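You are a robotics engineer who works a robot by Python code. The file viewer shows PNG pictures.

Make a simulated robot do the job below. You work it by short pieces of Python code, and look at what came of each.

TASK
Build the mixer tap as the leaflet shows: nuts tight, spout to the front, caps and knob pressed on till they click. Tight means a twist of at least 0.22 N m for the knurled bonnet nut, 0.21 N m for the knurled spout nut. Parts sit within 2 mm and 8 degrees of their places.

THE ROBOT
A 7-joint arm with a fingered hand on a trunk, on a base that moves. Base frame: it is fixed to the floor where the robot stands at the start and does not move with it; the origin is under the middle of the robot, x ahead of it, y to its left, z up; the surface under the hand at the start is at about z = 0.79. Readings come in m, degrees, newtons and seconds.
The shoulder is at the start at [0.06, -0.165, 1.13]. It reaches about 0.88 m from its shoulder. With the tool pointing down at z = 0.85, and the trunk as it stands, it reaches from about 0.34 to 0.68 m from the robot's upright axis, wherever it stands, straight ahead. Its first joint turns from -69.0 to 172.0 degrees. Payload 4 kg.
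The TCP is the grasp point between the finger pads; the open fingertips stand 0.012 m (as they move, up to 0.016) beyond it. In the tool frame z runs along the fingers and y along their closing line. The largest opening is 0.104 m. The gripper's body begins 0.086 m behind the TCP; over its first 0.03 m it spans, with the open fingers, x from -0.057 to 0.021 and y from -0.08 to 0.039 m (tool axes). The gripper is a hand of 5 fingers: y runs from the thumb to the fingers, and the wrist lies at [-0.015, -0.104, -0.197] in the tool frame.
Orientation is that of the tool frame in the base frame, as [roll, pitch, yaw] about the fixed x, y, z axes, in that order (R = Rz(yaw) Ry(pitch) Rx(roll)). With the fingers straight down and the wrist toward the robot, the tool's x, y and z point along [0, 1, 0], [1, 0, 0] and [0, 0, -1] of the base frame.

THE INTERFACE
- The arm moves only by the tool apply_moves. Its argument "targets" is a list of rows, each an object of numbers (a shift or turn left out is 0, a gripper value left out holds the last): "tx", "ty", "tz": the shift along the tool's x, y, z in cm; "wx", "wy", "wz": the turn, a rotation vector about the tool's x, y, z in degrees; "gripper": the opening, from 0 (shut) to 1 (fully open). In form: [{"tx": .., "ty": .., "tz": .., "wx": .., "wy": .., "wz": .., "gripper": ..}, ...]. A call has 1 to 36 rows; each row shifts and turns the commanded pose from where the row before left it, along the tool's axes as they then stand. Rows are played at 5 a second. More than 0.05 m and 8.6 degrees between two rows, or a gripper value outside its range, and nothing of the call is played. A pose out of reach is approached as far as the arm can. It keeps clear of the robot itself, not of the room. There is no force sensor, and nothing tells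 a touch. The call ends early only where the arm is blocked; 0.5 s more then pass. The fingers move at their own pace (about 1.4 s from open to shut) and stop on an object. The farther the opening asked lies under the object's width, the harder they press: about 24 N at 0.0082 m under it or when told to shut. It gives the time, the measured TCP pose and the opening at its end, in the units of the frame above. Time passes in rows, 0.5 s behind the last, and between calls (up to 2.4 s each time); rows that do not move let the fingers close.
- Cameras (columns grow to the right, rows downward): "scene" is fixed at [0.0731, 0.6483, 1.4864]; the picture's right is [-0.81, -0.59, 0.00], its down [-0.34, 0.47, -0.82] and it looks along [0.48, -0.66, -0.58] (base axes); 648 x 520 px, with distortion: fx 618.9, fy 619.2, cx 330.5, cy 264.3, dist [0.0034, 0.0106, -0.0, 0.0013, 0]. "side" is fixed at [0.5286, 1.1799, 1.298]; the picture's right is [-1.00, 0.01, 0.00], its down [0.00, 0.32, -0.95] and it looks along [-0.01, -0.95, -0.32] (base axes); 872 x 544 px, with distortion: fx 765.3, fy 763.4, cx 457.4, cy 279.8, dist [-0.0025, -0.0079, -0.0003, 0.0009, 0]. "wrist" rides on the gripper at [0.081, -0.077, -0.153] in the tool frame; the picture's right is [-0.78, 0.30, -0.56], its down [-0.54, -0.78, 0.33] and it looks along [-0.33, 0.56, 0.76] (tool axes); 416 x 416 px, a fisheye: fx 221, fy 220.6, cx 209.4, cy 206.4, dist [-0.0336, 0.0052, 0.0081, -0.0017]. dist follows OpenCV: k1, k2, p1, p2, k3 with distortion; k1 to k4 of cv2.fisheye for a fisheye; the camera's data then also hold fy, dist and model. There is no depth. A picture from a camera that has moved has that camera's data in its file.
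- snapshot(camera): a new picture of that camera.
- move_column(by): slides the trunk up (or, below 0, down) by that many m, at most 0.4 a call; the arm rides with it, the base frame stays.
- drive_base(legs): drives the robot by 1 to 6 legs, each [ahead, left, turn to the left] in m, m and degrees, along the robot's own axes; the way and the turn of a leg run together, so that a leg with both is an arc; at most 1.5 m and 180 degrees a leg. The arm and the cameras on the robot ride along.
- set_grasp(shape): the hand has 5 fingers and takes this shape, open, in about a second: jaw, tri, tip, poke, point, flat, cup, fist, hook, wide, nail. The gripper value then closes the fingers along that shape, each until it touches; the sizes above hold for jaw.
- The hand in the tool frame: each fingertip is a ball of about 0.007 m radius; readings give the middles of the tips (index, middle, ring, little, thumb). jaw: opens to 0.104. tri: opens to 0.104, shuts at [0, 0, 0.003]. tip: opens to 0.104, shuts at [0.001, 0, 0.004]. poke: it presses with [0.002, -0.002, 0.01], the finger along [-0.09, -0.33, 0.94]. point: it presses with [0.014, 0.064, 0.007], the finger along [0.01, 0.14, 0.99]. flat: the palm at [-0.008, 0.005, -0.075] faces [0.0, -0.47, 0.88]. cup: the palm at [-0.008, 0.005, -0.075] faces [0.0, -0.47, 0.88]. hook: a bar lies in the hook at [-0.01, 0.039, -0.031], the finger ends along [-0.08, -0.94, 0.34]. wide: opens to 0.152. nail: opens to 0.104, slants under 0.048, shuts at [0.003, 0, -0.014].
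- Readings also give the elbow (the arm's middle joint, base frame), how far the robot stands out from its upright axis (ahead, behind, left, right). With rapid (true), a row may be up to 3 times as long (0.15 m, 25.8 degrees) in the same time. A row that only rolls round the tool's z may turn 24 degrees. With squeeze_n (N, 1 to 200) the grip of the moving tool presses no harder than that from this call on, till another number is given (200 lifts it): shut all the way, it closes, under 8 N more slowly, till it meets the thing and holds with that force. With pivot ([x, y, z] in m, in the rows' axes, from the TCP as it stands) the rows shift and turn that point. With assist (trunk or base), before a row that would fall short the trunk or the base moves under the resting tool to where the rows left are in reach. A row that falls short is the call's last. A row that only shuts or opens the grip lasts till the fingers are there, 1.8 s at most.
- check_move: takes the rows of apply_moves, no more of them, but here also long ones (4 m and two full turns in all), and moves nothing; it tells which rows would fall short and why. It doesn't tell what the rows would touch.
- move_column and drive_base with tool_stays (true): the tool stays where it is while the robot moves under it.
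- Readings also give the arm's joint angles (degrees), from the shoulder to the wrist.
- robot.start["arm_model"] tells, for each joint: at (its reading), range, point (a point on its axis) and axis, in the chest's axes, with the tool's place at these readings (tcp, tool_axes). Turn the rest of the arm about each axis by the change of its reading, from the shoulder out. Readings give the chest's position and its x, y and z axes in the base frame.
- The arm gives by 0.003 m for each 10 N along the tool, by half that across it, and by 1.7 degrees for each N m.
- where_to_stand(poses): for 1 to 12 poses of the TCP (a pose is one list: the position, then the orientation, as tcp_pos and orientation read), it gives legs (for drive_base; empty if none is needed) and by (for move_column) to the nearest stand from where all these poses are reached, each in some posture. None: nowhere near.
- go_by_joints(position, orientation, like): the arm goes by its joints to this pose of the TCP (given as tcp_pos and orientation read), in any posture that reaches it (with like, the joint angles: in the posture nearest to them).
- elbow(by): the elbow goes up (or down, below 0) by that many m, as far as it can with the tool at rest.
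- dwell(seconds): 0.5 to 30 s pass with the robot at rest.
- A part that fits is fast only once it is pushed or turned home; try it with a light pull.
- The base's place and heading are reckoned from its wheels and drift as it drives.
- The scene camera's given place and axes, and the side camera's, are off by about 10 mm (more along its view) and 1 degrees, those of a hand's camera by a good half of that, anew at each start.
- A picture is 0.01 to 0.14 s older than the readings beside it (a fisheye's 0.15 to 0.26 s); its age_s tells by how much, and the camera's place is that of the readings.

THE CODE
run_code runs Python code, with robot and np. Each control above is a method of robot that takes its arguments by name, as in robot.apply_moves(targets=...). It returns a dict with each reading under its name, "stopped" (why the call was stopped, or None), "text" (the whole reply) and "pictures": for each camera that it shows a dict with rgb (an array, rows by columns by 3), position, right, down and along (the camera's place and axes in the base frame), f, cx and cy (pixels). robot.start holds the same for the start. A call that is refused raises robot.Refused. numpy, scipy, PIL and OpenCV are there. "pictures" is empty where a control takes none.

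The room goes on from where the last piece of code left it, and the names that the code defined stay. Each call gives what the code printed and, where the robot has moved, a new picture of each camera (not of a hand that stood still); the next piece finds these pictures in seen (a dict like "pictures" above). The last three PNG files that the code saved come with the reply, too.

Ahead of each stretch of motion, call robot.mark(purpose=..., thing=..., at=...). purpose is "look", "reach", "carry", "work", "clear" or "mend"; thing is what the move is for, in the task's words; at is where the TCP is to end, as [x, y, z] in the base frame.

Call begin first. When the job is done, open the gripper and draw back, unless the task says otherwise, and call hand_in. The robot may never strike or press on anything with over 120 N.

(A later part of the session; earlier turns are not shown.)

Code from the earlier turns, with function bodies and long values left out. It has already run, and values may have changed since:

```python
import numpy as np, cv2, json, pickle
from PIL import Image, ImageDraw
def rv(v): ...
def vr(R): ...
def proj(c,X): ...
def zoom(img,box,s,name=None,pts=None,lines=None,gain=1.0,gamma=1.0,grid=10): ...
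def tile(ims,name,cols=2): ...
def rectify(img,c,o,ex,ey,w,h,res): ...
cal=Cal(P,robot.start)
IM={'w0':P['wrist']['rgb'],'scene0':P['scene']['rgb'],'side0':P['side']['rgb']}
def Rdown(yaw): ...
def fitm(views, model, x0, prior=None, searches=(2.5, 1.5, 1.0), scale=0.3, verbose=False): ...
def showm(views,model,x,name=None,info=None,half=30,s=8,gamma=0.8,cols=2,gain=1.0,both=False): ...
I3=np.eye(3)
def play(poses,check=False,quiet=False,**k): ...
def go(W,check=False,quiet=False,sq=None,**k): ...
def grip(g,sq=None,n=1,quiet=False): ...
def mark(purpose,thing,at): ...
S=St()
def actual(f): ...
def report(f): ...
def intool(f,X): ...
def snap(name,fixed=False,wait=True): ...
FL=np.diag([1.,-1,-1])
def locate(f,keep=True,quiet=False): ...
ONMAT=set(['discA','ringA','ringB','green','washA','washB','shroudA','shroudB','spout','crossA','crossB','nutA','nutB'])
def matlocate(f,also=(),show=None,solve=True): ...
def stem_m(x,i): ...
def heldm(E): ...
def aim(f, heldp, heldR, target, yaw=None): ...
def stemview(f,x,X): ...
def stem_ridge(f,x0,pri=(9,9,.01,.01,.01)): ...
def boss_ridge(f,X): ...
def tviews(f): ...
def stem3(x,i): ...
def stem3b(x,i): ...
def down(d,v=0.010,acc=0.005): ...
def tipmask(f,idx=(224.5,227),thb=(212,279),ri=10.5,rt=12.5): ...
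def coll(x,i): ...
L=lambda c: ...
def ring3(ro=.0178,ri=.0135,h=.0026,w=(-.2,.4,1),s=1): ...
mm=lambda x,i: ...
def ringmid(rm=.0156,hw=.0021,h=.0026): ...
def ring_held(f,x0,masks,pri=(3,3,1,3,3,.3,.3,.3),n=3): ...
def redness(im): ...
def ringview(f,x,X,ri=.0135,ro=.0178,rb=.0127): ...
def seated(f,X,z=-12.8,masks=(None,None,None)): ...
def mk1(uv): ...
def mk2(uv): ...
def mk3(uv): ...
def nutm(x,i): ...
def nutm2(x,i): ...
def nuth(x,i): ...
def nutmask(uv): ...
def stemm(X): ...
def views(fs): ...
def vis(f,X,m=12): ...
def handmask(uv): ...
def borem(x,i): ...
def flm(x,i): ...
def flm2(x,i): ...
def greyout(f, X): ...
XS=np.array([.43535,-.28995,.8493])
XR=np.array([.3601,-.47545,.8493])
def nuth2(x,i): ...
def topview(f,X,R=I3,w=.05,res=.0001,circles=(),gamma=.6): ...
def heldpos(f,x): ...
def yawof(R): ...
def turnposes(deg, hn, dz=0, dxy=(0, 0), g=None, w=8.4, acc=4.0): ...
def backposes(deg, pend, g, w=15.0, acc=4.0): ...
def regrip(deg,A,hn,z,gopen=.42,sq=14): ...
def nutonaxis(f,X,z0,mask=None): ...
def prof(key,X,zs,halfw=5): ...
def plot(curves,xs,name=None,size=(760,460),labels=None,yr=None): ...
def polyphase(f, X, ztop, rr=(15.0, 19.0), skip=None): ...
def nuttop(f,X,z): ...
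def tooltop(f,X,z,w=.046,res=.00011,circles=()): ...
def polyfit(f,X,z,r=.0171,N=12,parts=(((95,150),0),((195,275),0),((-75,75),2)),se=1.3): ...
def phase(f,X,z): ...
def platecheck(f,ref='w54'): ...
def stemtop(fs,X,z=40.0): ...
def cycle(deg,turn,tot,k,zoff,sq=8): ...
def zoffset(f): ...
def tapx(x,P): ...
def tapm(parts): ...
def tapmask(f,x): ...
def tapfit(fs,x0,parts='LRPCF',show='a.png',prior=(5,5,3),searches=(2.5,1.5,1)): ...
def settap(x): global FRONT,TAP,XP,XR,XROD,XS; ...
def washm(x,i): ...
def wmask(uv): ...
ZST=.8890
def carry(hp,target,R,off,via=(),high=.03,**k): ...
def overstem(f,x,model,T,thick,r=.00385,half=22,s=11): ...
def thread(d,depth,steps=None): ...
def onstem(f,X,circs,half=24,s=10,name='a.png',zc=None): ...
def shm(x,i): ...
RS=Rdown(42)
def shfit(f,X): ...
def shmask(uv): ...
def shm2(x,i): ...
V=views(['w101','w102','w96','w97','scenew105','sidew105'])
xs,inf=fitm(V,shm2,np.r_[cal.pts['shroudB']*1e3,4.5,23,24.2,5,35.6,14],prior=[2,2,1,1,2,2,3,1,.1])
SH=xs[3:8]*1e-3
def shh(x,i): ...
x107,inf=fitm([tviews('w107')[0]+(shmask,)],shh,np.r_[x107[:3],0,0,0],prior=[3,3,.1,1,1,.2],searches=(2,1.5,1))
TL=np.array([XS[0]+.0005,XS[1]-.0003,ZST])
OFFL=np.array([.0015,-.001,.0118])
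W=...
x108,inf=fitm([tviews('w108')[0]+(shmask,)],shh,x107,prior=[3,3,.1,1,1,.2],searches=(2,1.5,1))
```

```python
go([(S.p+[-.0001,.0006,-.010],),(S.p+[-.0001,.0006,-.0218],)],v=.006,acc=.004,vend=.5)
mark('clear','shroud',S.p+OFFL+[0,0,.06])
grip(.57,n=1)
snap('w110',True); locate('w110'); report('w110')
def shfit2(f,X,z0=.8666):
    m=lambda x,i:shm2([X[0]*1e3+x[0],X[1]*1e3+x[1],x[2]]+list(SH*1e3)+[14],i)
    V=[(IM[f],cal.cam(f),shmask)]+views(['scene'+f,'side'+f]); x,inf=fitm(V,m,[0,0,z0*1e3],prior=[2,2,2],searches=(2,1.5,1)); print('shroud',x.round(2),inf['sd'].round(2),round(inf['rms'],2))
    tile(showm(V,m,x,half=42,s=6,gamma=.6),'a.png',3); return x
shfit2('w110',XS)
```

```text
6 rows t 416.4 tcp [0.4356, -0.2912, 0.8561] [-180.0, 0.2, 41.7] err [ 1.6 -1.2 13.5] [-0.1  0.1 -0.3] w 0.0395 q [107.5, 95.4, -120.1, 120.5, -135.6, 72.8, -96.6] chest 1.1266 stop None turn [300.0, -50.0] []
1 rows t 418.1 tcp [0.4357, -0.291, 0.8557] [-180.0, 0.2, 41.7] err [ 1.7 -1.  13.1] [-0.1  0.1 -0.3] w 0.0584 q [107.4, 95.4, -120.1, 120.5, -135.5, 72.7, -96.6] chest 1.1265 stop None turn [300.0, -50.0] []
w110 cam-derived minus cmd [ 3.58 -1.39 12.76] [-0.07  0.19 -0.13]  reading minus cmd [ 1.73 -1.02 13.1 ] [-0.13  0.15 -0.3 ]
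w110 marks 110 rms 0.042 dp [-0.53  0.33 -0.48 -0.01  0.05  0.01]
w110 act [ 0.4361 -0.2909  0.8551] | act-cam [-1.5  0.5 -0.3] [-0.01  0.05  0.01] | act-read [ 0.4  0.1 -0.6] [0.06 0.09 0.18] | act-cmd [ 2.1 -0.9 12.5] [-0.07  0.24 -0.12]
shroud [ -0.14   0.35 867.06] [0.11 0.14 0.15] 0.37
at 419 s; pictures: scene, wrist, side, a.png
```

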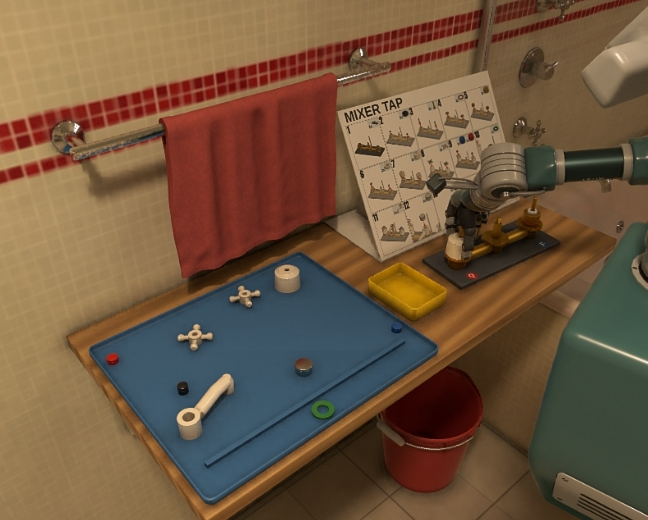

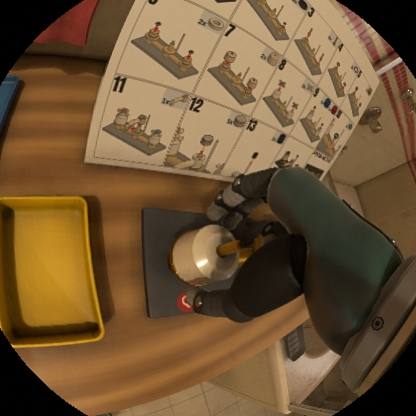

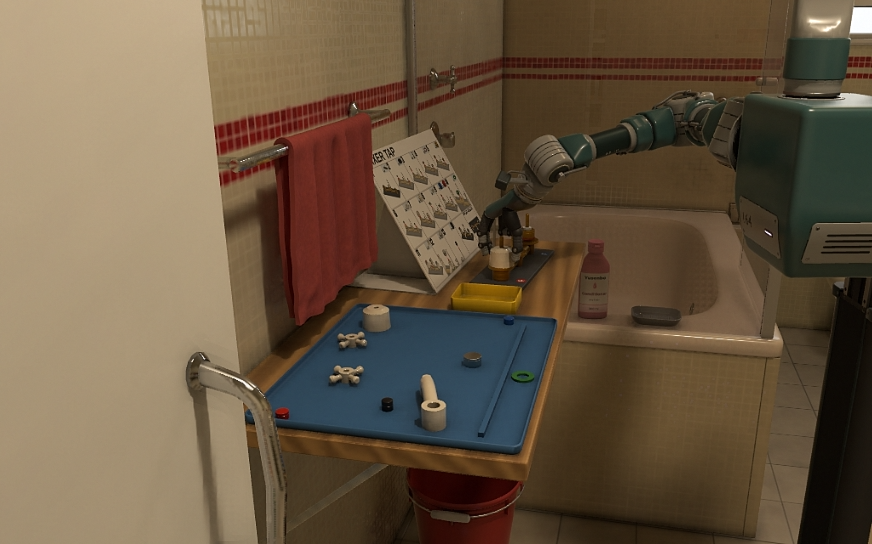

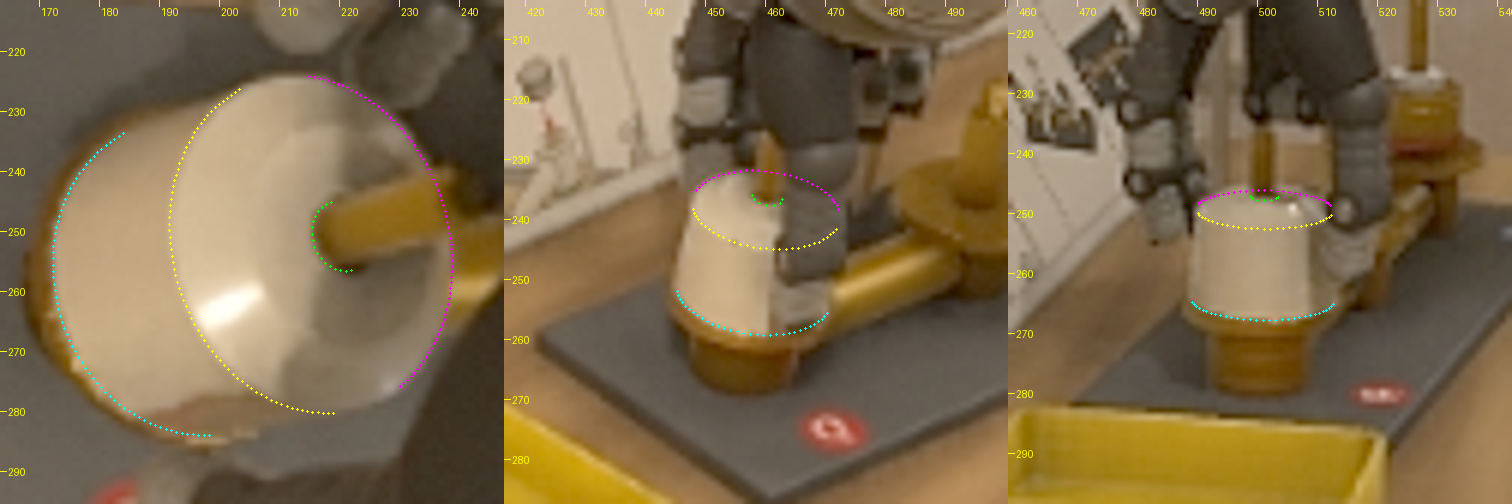

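```python
XB=cal.pts['shroudB']; RB=Rdown(16)@rv([0,13,0]); OFFM=np.array([0.0022,-.0018,.012])
GP=np.array([0,-1.2,3.7])*1e-3
grasp=XB+[0,0,-.0145]-RB@GP; hov=grasp+[0,0,.040]-OFFM
mark('reach','shroud',grasp)
W=[(S.p+[0,0,.055],),(S.p+[.03,.05,.075],Rdown(36)),(np.array([.57,-.08,.90]),RB),(hov+[-.004,0,.02],RB),(hov,)]
c=go(W,check=True,blend=.025)
go(W,blend=.025)
snap('w111',True); matlocate('w111',solve=False)
def shfit(f,X):
    m=lambda x,i:shm2([x[0],x[1],X[2]*1e3]+list(SH*1e3)+[14],i)
    x,inf=fitm([(IM[f],cal.cam(f),handmask)],m,X[:2]*1e3,prior=[3,3]); showm(views([f]),m,x,'a.png',half=40,s=7,both=True); return np.r_[x*1e-3,X[2]]
X=shfit('w111',XB); pa,Ra=actual('w111'); d=X+[0,0,-.0145]-Ra@GP-pa; print((X-XB)*1e3,d*1e3)
Image.fromarray(IM['w111']).resize((832,832),Image.BICUBIC).save('b.png')
```

```text
check: every row is in reach
fingertips at the last pose, as now bent (base frame): [[0.685, -0.089, 0.857], [0.668, -0.093, 0.853], [0.628, -0.06, 0.907], [0.616, -0.062, 0.911], [0.655, -0.02, 0.856]]
15 rows t 421.9 tcp [0.6648, -0.0575, 0.859] [-179.9, -12.9, 15.6] err [ 1.8 -3.  12.5] [ 0.1  0.1 -0.4] w 0.0584 q [94.9, 36.2, -111.5, 86.3, -122.0, 85.4, -45.4] chest 1.1306 stop None turn [250.0, -100.0] []
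w111 cam-derived minus cmd [ 3.12 -3.14 12.05] [0.19 0.07 0.02]  reading minus cmd [ 1.69 -2.8  12.85] [ 0.09  0.03 -0.18]
w111 {'crossB': ([0.2, -0.3], [4.39], np.float64(0.09))}
w111 too few marks 0
w111 act [ 0.6653 -0.0572  0.8589] | act-cam [-0.9  0.4  0.4] [0.01 0.   0.01] | act-read [ 0.6  0.1 -0.4] [0.11 0.05 0.21] | act-cmd [ 2.2 -2.7 12.4] [0.2  0.07 0.03]
[-0.0105 -0.0768  0.    ] [ -0.0477   0.8447 -40.4473]
at 422 s; pictures: scene, wrist, side, a.png, b.png
```

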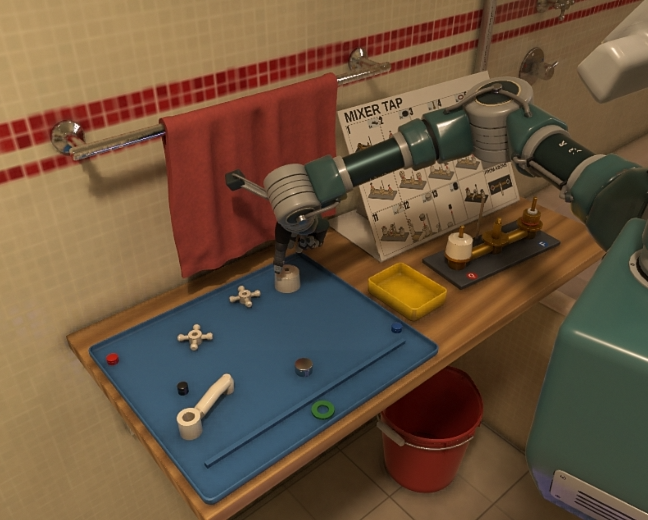

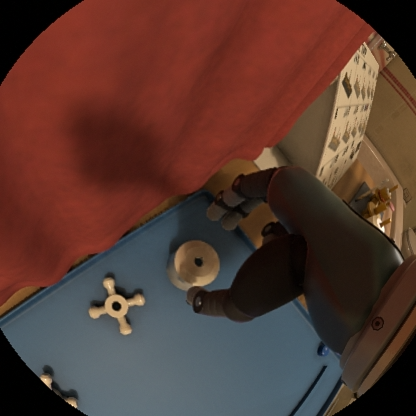

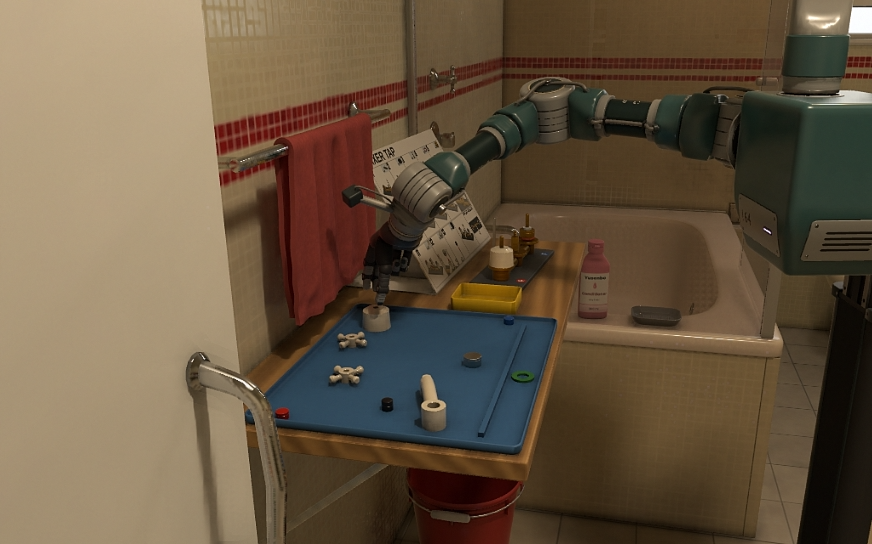

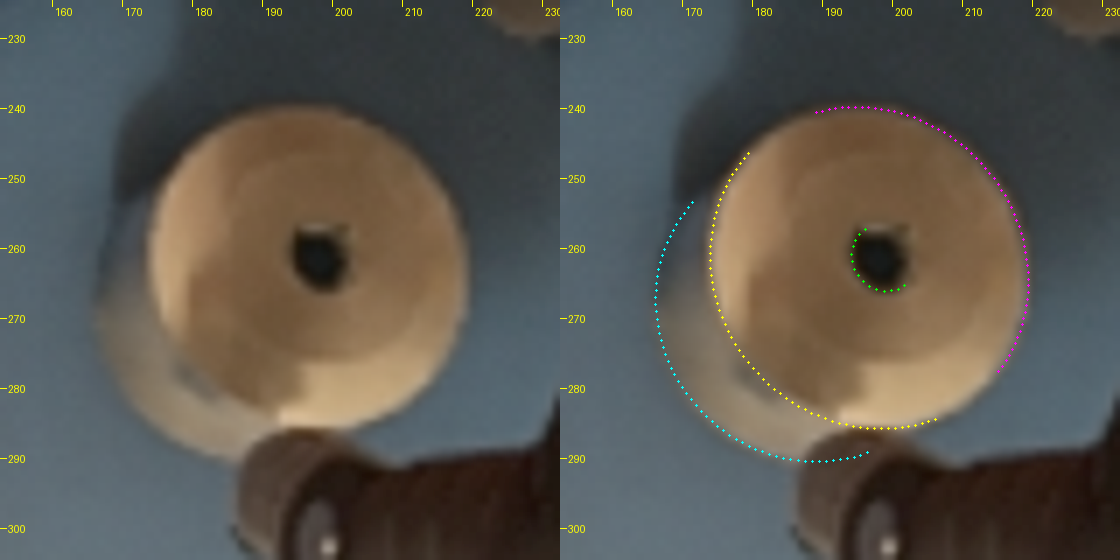

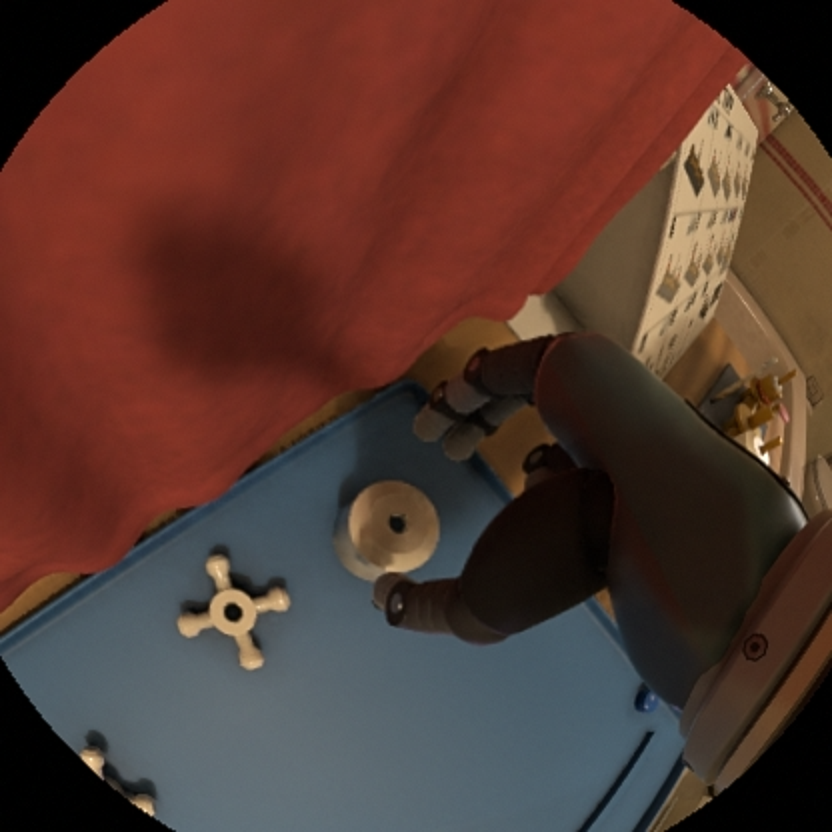

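```python
go([(S.p+d*[1,1,.5],),(S.p+d,)],v=.011,acc=.005)
grip(0,sq=8,n=3); print(S.r['fingertips'])
snap('w112',True); ONMAT.discard('shroudB'); matlocate('w112',solve=False)
pa,Ra=actual('w112'); h=intool('w112',X)*1e3; up=Ra.T@[0,0,1]; print(h,up)
def tiltof(up):
    c=np.cross([0,0,-1],up); return np.degrees(c/max(np.linalg.norm(c),1e-9)*np.arcsin(np.linalg.norm(c)))[:2]
x112,inf=fitm([tviews('w112')[0]+(shmask,)],shh,np.r_[h,tiltof(up),0],prior=[3,3,.1,1,1,.2],searches=(2.5,1.5,1)); print(x112.round(2),tiltof(up),inf['sd'].round(2),inf['rms'],inf['per'])
tile(showm(tviews('w112'),shh,x112,half=42,s=6,gamma=.6),'a.png',3)
xr,im2=stemtop(['w105','w103','scenew110'],XR)
```

```text
6 rows t 424.0 tcp [0.6658, -0.0554, 0.8183] [-179.9, -13.0, 15.8] err [ 2.8 -1.7 12.3] [ 0.1  0.  -0.2] w 0.0584 q [90.9, 34.8, -112.6, 84.0, -124.5, 82.4, -43.1] chest 1.1306 stop None turn [130.0, -110.0] []
3 rows t 425.7 tcp [0.6658, -0.0554, 0.8184] [-179.9, -13.0, 15.8] err [ 2.8 -1.7 12.4] [ 0.1  0.  -0.2] w 0.0397 q [90.9, 34.7, -112.6, 84.0, -124.5, 82.5, -43.1] chest 1.1306 stop None turn [130.0, -110.0] []
[[0.0086, 0.0261, 0.0044], [-0.0089, 0.0257, 0.0034], [-0.025, -0.008, -0.0601], [-0.0347, -0.0081, -0.0669], [0.0009, -0.0291, 0.0029]]
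w112 cam-derived minus cmd [ 2.27 -2.65 12.49] [ 0.13  0.07 -0.05]  reading minus cmd [ 2.93 -1.65 12.69] [ 0.09  0.03 -0.18]
w112 {'crossB': ([-0.1, 0.1], [4.4], np.float64(0.12))}
w112 too few marks 0
w112 act [ 0.6657 -0.0558  0.8186] | act-cam [0.4 0.5 0.1] [-0. -0. -0.] | act-read [-0.2 -0.5 -0.1] [0.03 0.04 0.12] | act-cmd [ 2.7 -2.2 12.6] [ 0.13  0.07 -0.06]
[  2.6491  -0.8507 -10.4159] [ 0.2244 -0.0025 -0.9745]
[  2.75  -0.94 -10.42  -0.02 -12.21   0.09] [ -0.1422 -12.9696] [0.12 0.12 0.13 0.39 0.33 0.06] 0.2120906140555457 [(0, 0, 16, 0.03), (0, 1, 43, 0.03), (0, 2, 43, 0.01), (0, 3, 41, -0.04)]
stem [-0.46 -0.42  0.69  0.06  3.89] [0.12 0.19 0.29 0.39 0.07] 0.41
at 426 s; pictures: scene, wrist, side, a.png
```

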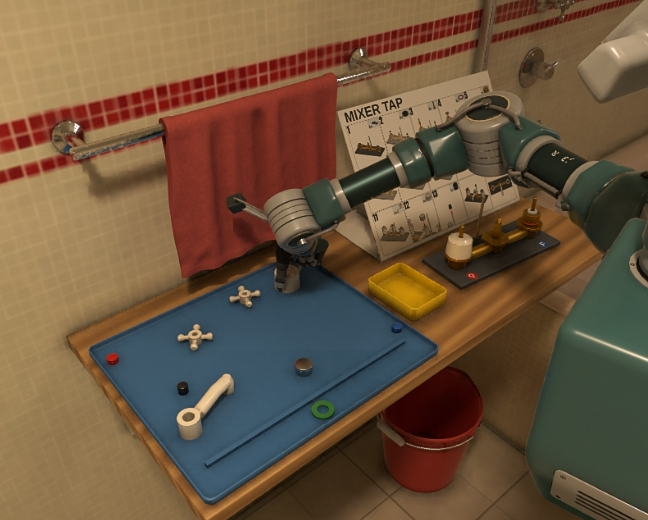

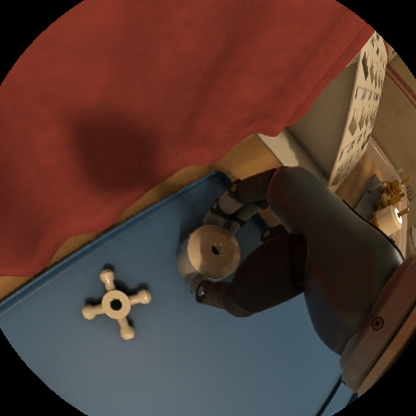

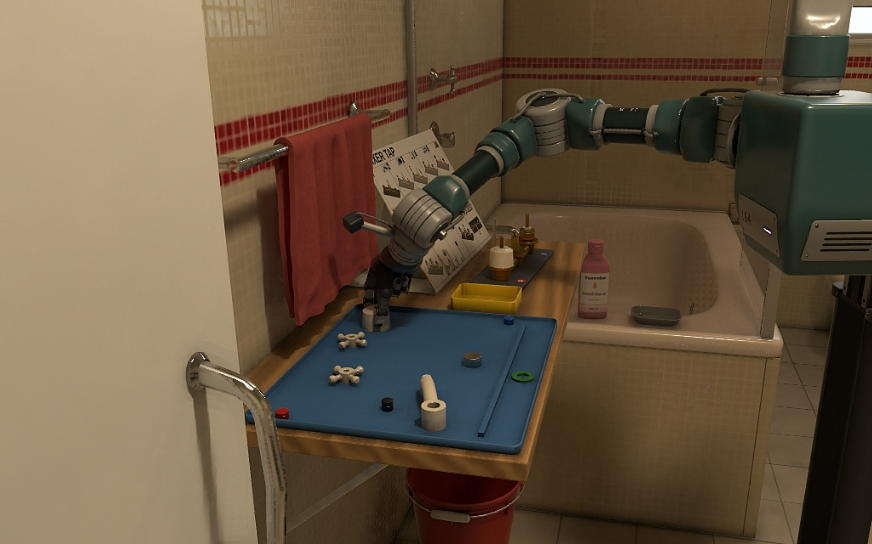

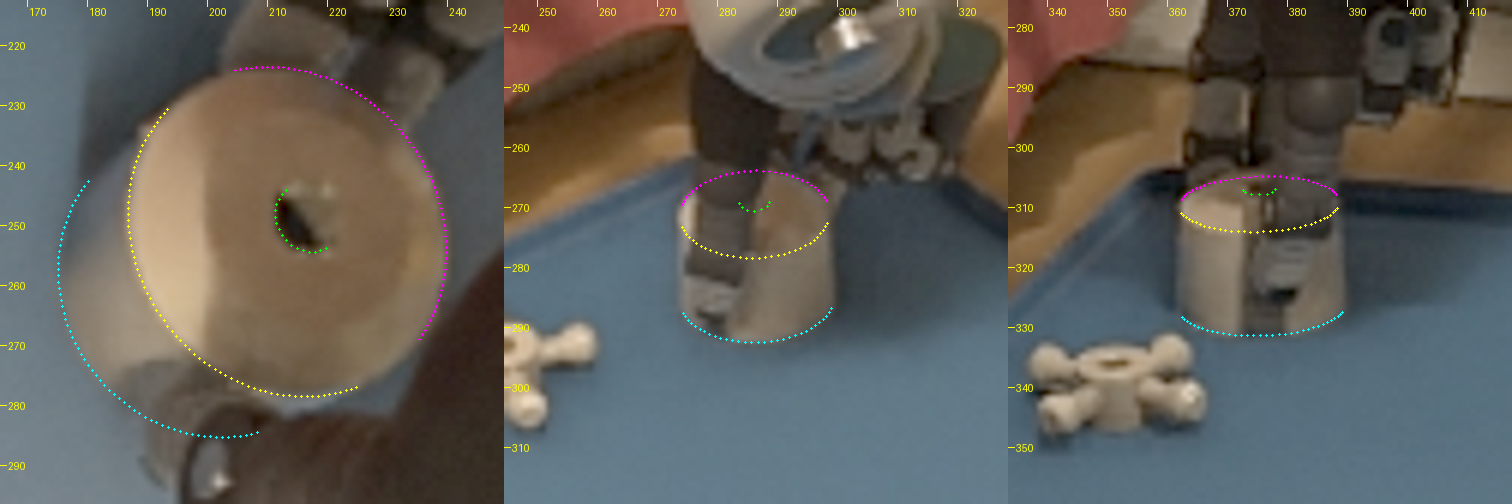

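```python
TR=np.array([XR[0]-.0002,XR[1]-.0002,ZST]); OFFR=np.array([.001,-.0016,.0122])
mark('carry','shroud',[XR[0],XR[1],.856])
W=carry(x112[:3],TR+[0,0,.0105],RB,OFFR,via=[(S.p+[0,0,.03],),(S.p+[-.06,-.005,.075],),(np.array([.42,-.19,.925]),),(np.array([.36,-.39,.925]),)],high=.048)
c=go(W,check=True,blend=.028,vend=.6)
go(W,blend=.028,vend=.6)
snap('w113',True); locate('w113'); report('w113'); tapfit(['w113'],TAP,'RPF',show=None,prior=(.5,.5,.01))
x113,inf=fitm([tviews('w113')[0]+(shmask,)],shh,x112,prior=[3,3,.1,3,3,.2],searches=(2.5,1.5,1)); print(x113.round(2),inf['sd'].round(2),inf['rms'],inf['per'])
B=overstem('w113',x113,shh,TR,.006,half=40,s=6)
```

```text
check: every row is in reach
fingertips at the last pose, as now bent (base frame): [[0.383, -0.501, 0.887], [0.366, -0.506, 0.883], [0.328, -0.482, 0.946], [0.316, -0.486, 0.948], [0.359, -0.45, 0.886]]
21 rows t 430.9 tcp [0.3661, -0.4797, 0.8899] [-179.9, -13.0, 15.8] err [ 1.1 -2.4 13.4] [ 0.1  0.  -0.2] w 0.0387 q [113.2, 113.5, -112.2, 102.6, -129.9, 66.2, -104.6] chest 1.1315 stop None turn [310.0, -40.0] []
w113 cam-derived minus cmd [ 1.06 -2.06 12.1 ] [0.06 0.14 0.02]  reading minus cmd [ 1.01 -2.42 13.57] [ 0.09  0.03 -0.18]
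w113 marks 67 rms 0.067 dp [ 0.27  0.53  0.41  0.1  -0.08 -0.03]
w113 act [ 0.3663 -0.479   0.8898] | act-cam [0.2 0.3 1.1] [ 0.1  -0.08 -0.03] | act-read [ 0.3  0.7 -0.3] [0.06 0.02 0.17] | act-cmd [ 1.3 -1.7 13.2] [ 0.16  0.05 -0.  ]
tap [ 2.92 -0.95  1.92] [0.07 0.09 0.01] 0.25 [(0, 0, 24, -0.01), (0, 1, 91, -0.15)]
[  2.94  -0.96 -10.42   0.18 -10.92  -0.07] [0.11 0.12 0.13 0.3  0.24 0.05] 0.16700219589104212 [(0, 0, 17, 0.0), (0, 1, 46, 0.05), (0, 2, 44, -0.01), (0, 3, 44, -0.03)]
hole bottom - stem top [0.6852 0.0233 5.5972] axis [-0.0332 -0.0157  0.9993]
at 431 s; pictures: scene, wrist, side, a.png
```

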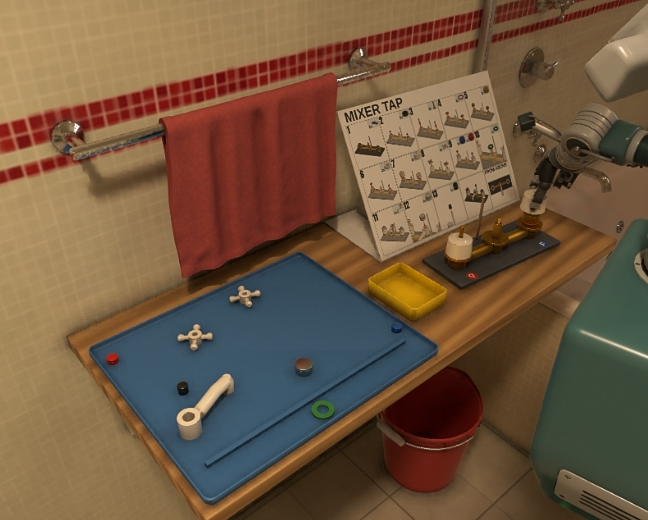

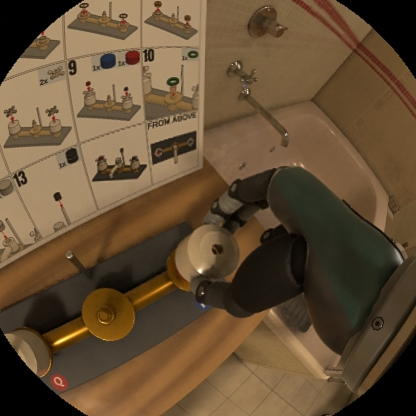

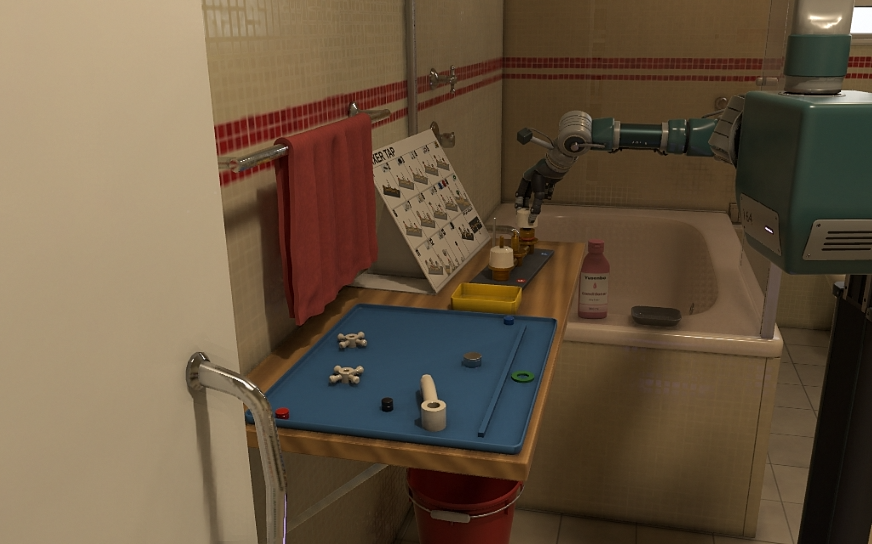

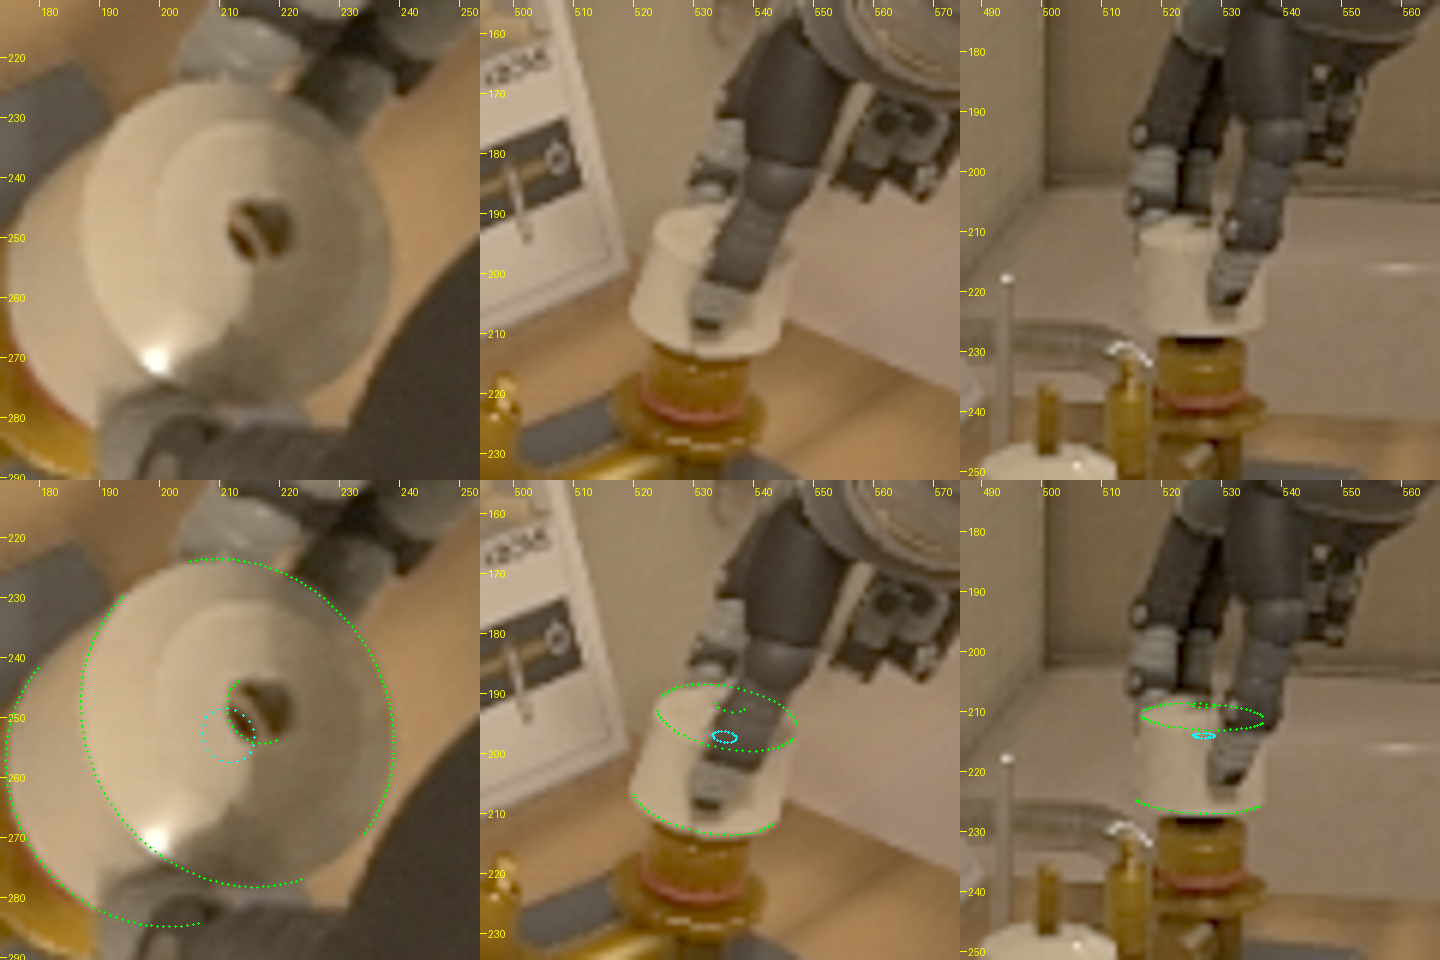

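```python
def threadR(f,x,thick,T,depth,level=True,dyaw=None,step=2.8):
    Rh=rv([x[3],x[4],0])@FL; hp=x[:3]*1e-3-Rh[:,2]*thick; pa,Ra=actual(f); zb=(pa+Ra@hp)[2]
    p,R=aim(f,hp,Rh if level else Ra.T,np.r_[T[:2],zb],dyaw); print('shift',(p-S.p)*1e3,'turn',vr(R@S.R.T))
    zz=list(np.arange(2.2,depth-1,step))+[depth]
    return play([(S.p+(p-S.p)*.7+[0,0,-.0004],rv(vr(R@S.R.T)*.7)@S.R,S.g)]+[(p+[0,0,-z*1e-3],R,S.g) for z in zz])
threadR('w113',x113,.006,TR,12.5)
snap('w114',True); locate('w114'); report('w114')
B=overstem('w114',x113,shh,TR,.006,half=30,s=8)
```

```text
shift [-0.8446 -0.0986  0.0355] turn [-0.8975  1.9006 -0.    ]
6 rows t 433.1 tcp [0.3652, -0.4797, 0.8769] [179.6, -11.2, 15.9] err [ 1.1 -2.3 12.8] [ 0.  -0.3 -0.2] w 0.0391 q [112.8, 112.7, -114.2, 102.2, -131.6, 66.0, -103.5] chest 1.1306 stop None turn [310.0, -40.0] []
w114 cam-derived minus cmd [ 2.38 -2.59 11.75] [ 0.03 -0.16 -0.09]  reading minus cmd [ 1.06 -2.32 13.03] [ 0.02 -0.28 -0.18]
w114 marks 61 rms 0.059 dp [-0.09 -0.04  0.14  0.03  0.    0.02]
w114 act [ 0.3658 -0.4799  0.8766] | act-cam [-0.8  0.1  0.8] [0.03 0.   0.02] | act-read [ 0.6 -0.2 -0.5] [0.03 0.12 0.11] | act-cmd [ 1.6 -2.5 12.5] [ 0.06 -0.16 -0.07]
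hole bottom - stem top [ 0.3012 -0.7827 -7.6209] axis [-0.0037  0.0017  1.    ]
at 434 s; pictures: scene, wrist, side, a.png
```

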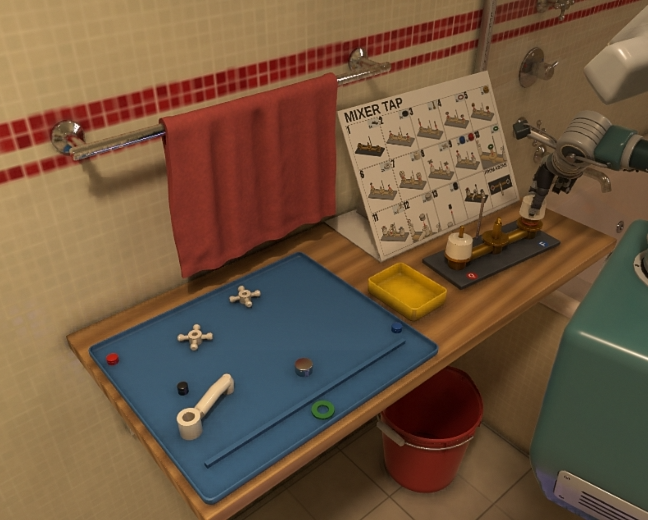

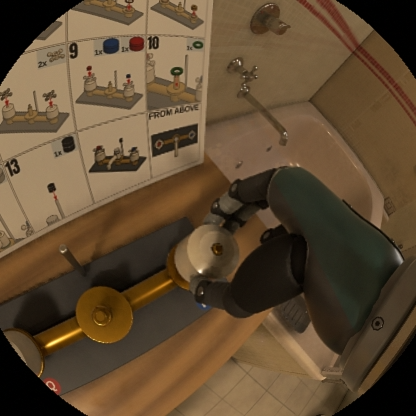

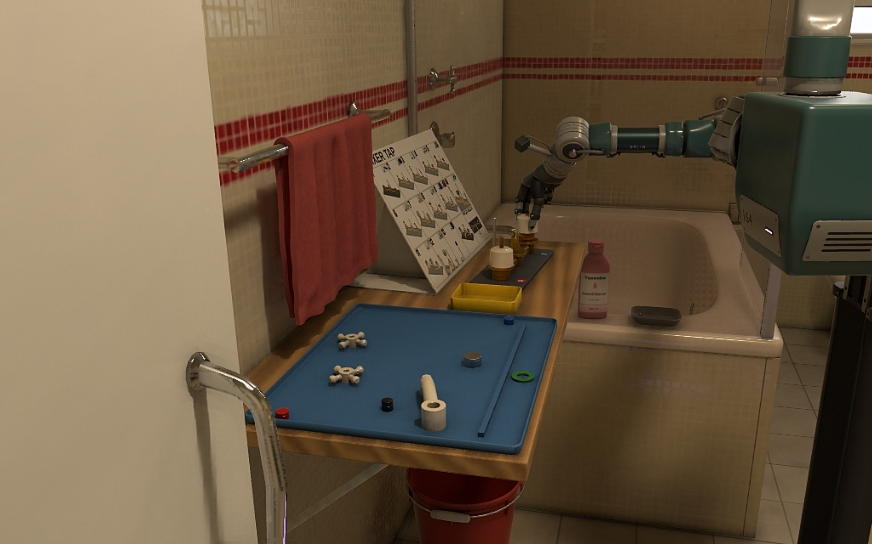

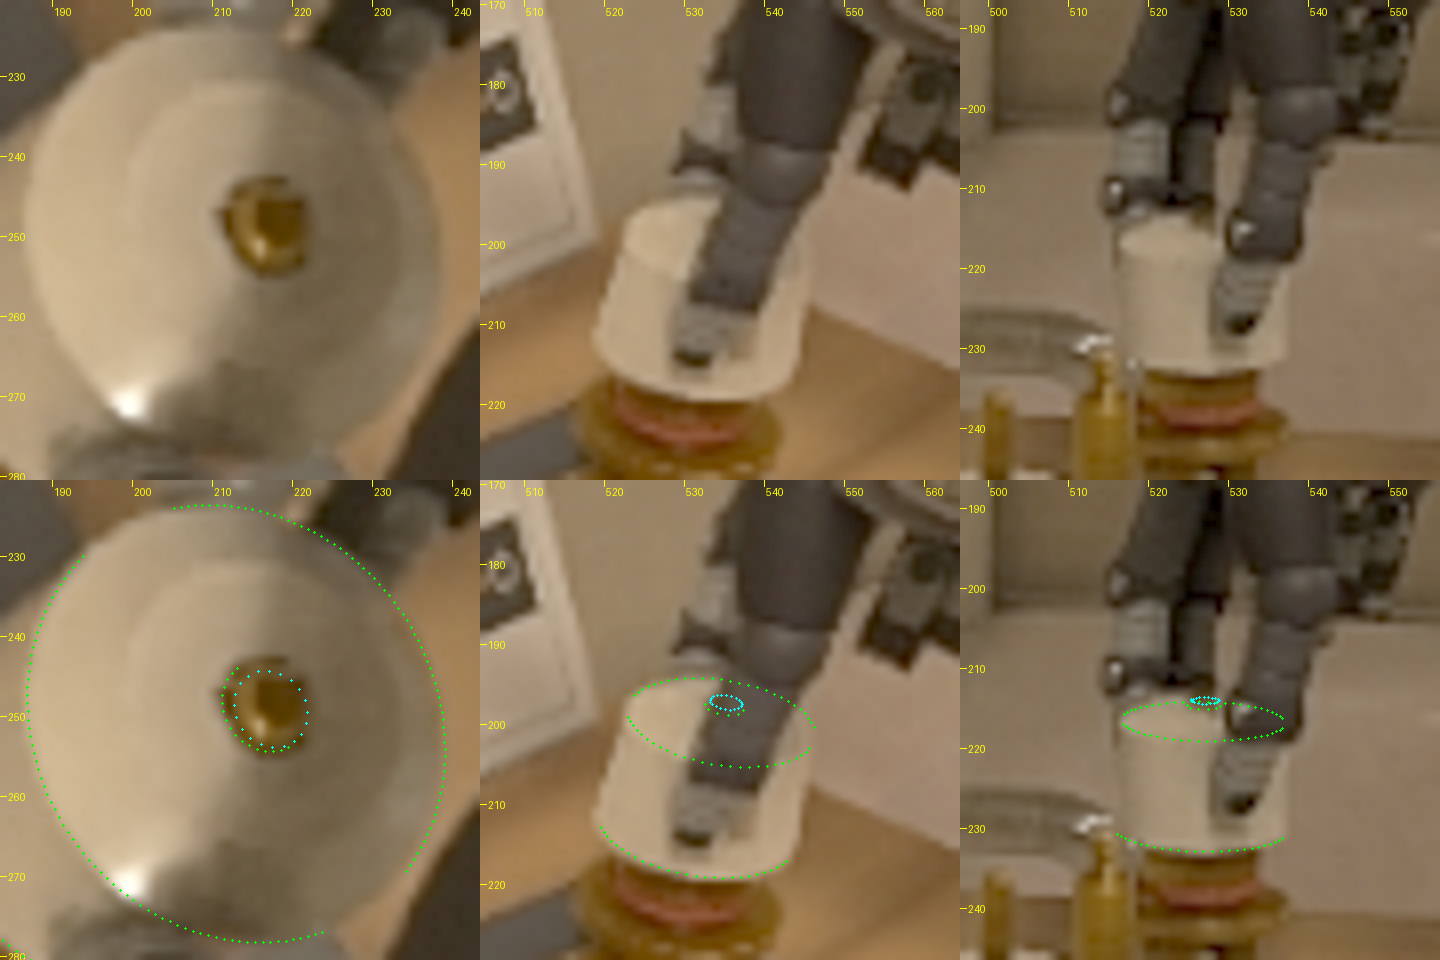

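```python
go([(S.p+[0,.0007,-.010],),(S.p+[0,.0007,-.0210],)],v=.006,acc=.004,vend=.5)
mark('clear','shroud',S.p+OFFR+[0,0,.06])
grip(.57,n=1)
snap('w115',True); locate('w115'); report('w115'); shfit2('w115',XR)
ims=[]
for f,n in(('w111','crossB'),('w112','crossB'),('w101','crossB'),('w107','crossA'),('w77','crossA'),('w78','crossA')):
    ims.append(topview(f,cal.pts[n],w=.08,res=.0002,circles=[(0,0,4.5),(0,0,10),(0,0,30)],gamma=.8))
for n in('crossA','crossB'):
    u=proj(cal.cam('side'),cal.pts[n]); ims.append(zoom(IM['sidew115'],(u[0]-25,u[1]-20,u[0]+25,u[1]+30),8,gamma=.8))
tile(ims,'b.png',4)
# leaflet, straightened
nl=np.array([-0.8285,0.2571,0.4974]); ex=cal.pts['lfBR']-cal.pts['lfBL']; ex/=np.linalg.norm(ex); ey=np.cross(ex,nl); ey*=-np.sign(ey[2])
def leaf(f,u0,v0,w,h,res): return Image.fromarray(rectify(IM[f],cal.cam(f),cal.pts['lfBL']+ex*u0-ey*v0,ex,ey,w,h,res))
tile([leaf('w113',.24,.19,.19,.19,.00026),leaf('w104',.15,.19,.19,.19,.00026)],'c.png',2)
```

```text
6 rows t 435.0 tcp [0.3657, -0.4793, 0.8561] [179.6, -11.3, 15.9] err [ 1.6 -2.6 13. ] [ 0.1 -0.4 -0.2] w 0.039 q [111.7, 112.3, -117.0, 101.5, -133.0, 62.7, -100.9] chest 1.1306 stop None turn [310.0, -40.0] []
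1 rows t 436.5 tcp [0.3657, -0.4792, 0.8561] [179.6, -11.2, 15.9] err [ 1.6 -2.5 13. ] [ 0.  -0.3 -0.2] w 0.0589 q [111.7, 112.3, -117.0, 101.5, -132.9, 62.7, -101.0] chest 1.1306 stop None turn [310.0, -40.0] []
w115 cam-derived minus cmd [ 1.65 -3.38 12.93] [ 0.03 -0.18 -0.09]  reading minus cmd [ 1.56 -2.52 13.03] [ 0.02 -0.28 -0.18]
w115 marks 51 rms 0.055 dp [-0.03  0.05  0.57  0.03 -0.01  0.03]
w115 act [ 0.3657 -0.4796  0.8566] | act-cam [-0.1  0.5  0.6] [ 0.03 -0.01  0.03] | act-read [ 0.  -0.4  0.5] [0.04 0.09 0.13] | act-cmd [ 1.6 -2.9 13.5] [ 0.07 -0.19 -0.06]
shroud [ -0.41  -1.12 866.66] [0.1  0.15 0.17] 0.37
at 437 s; pictures: scene, wrist, side, a.png, b.png, c.png
```

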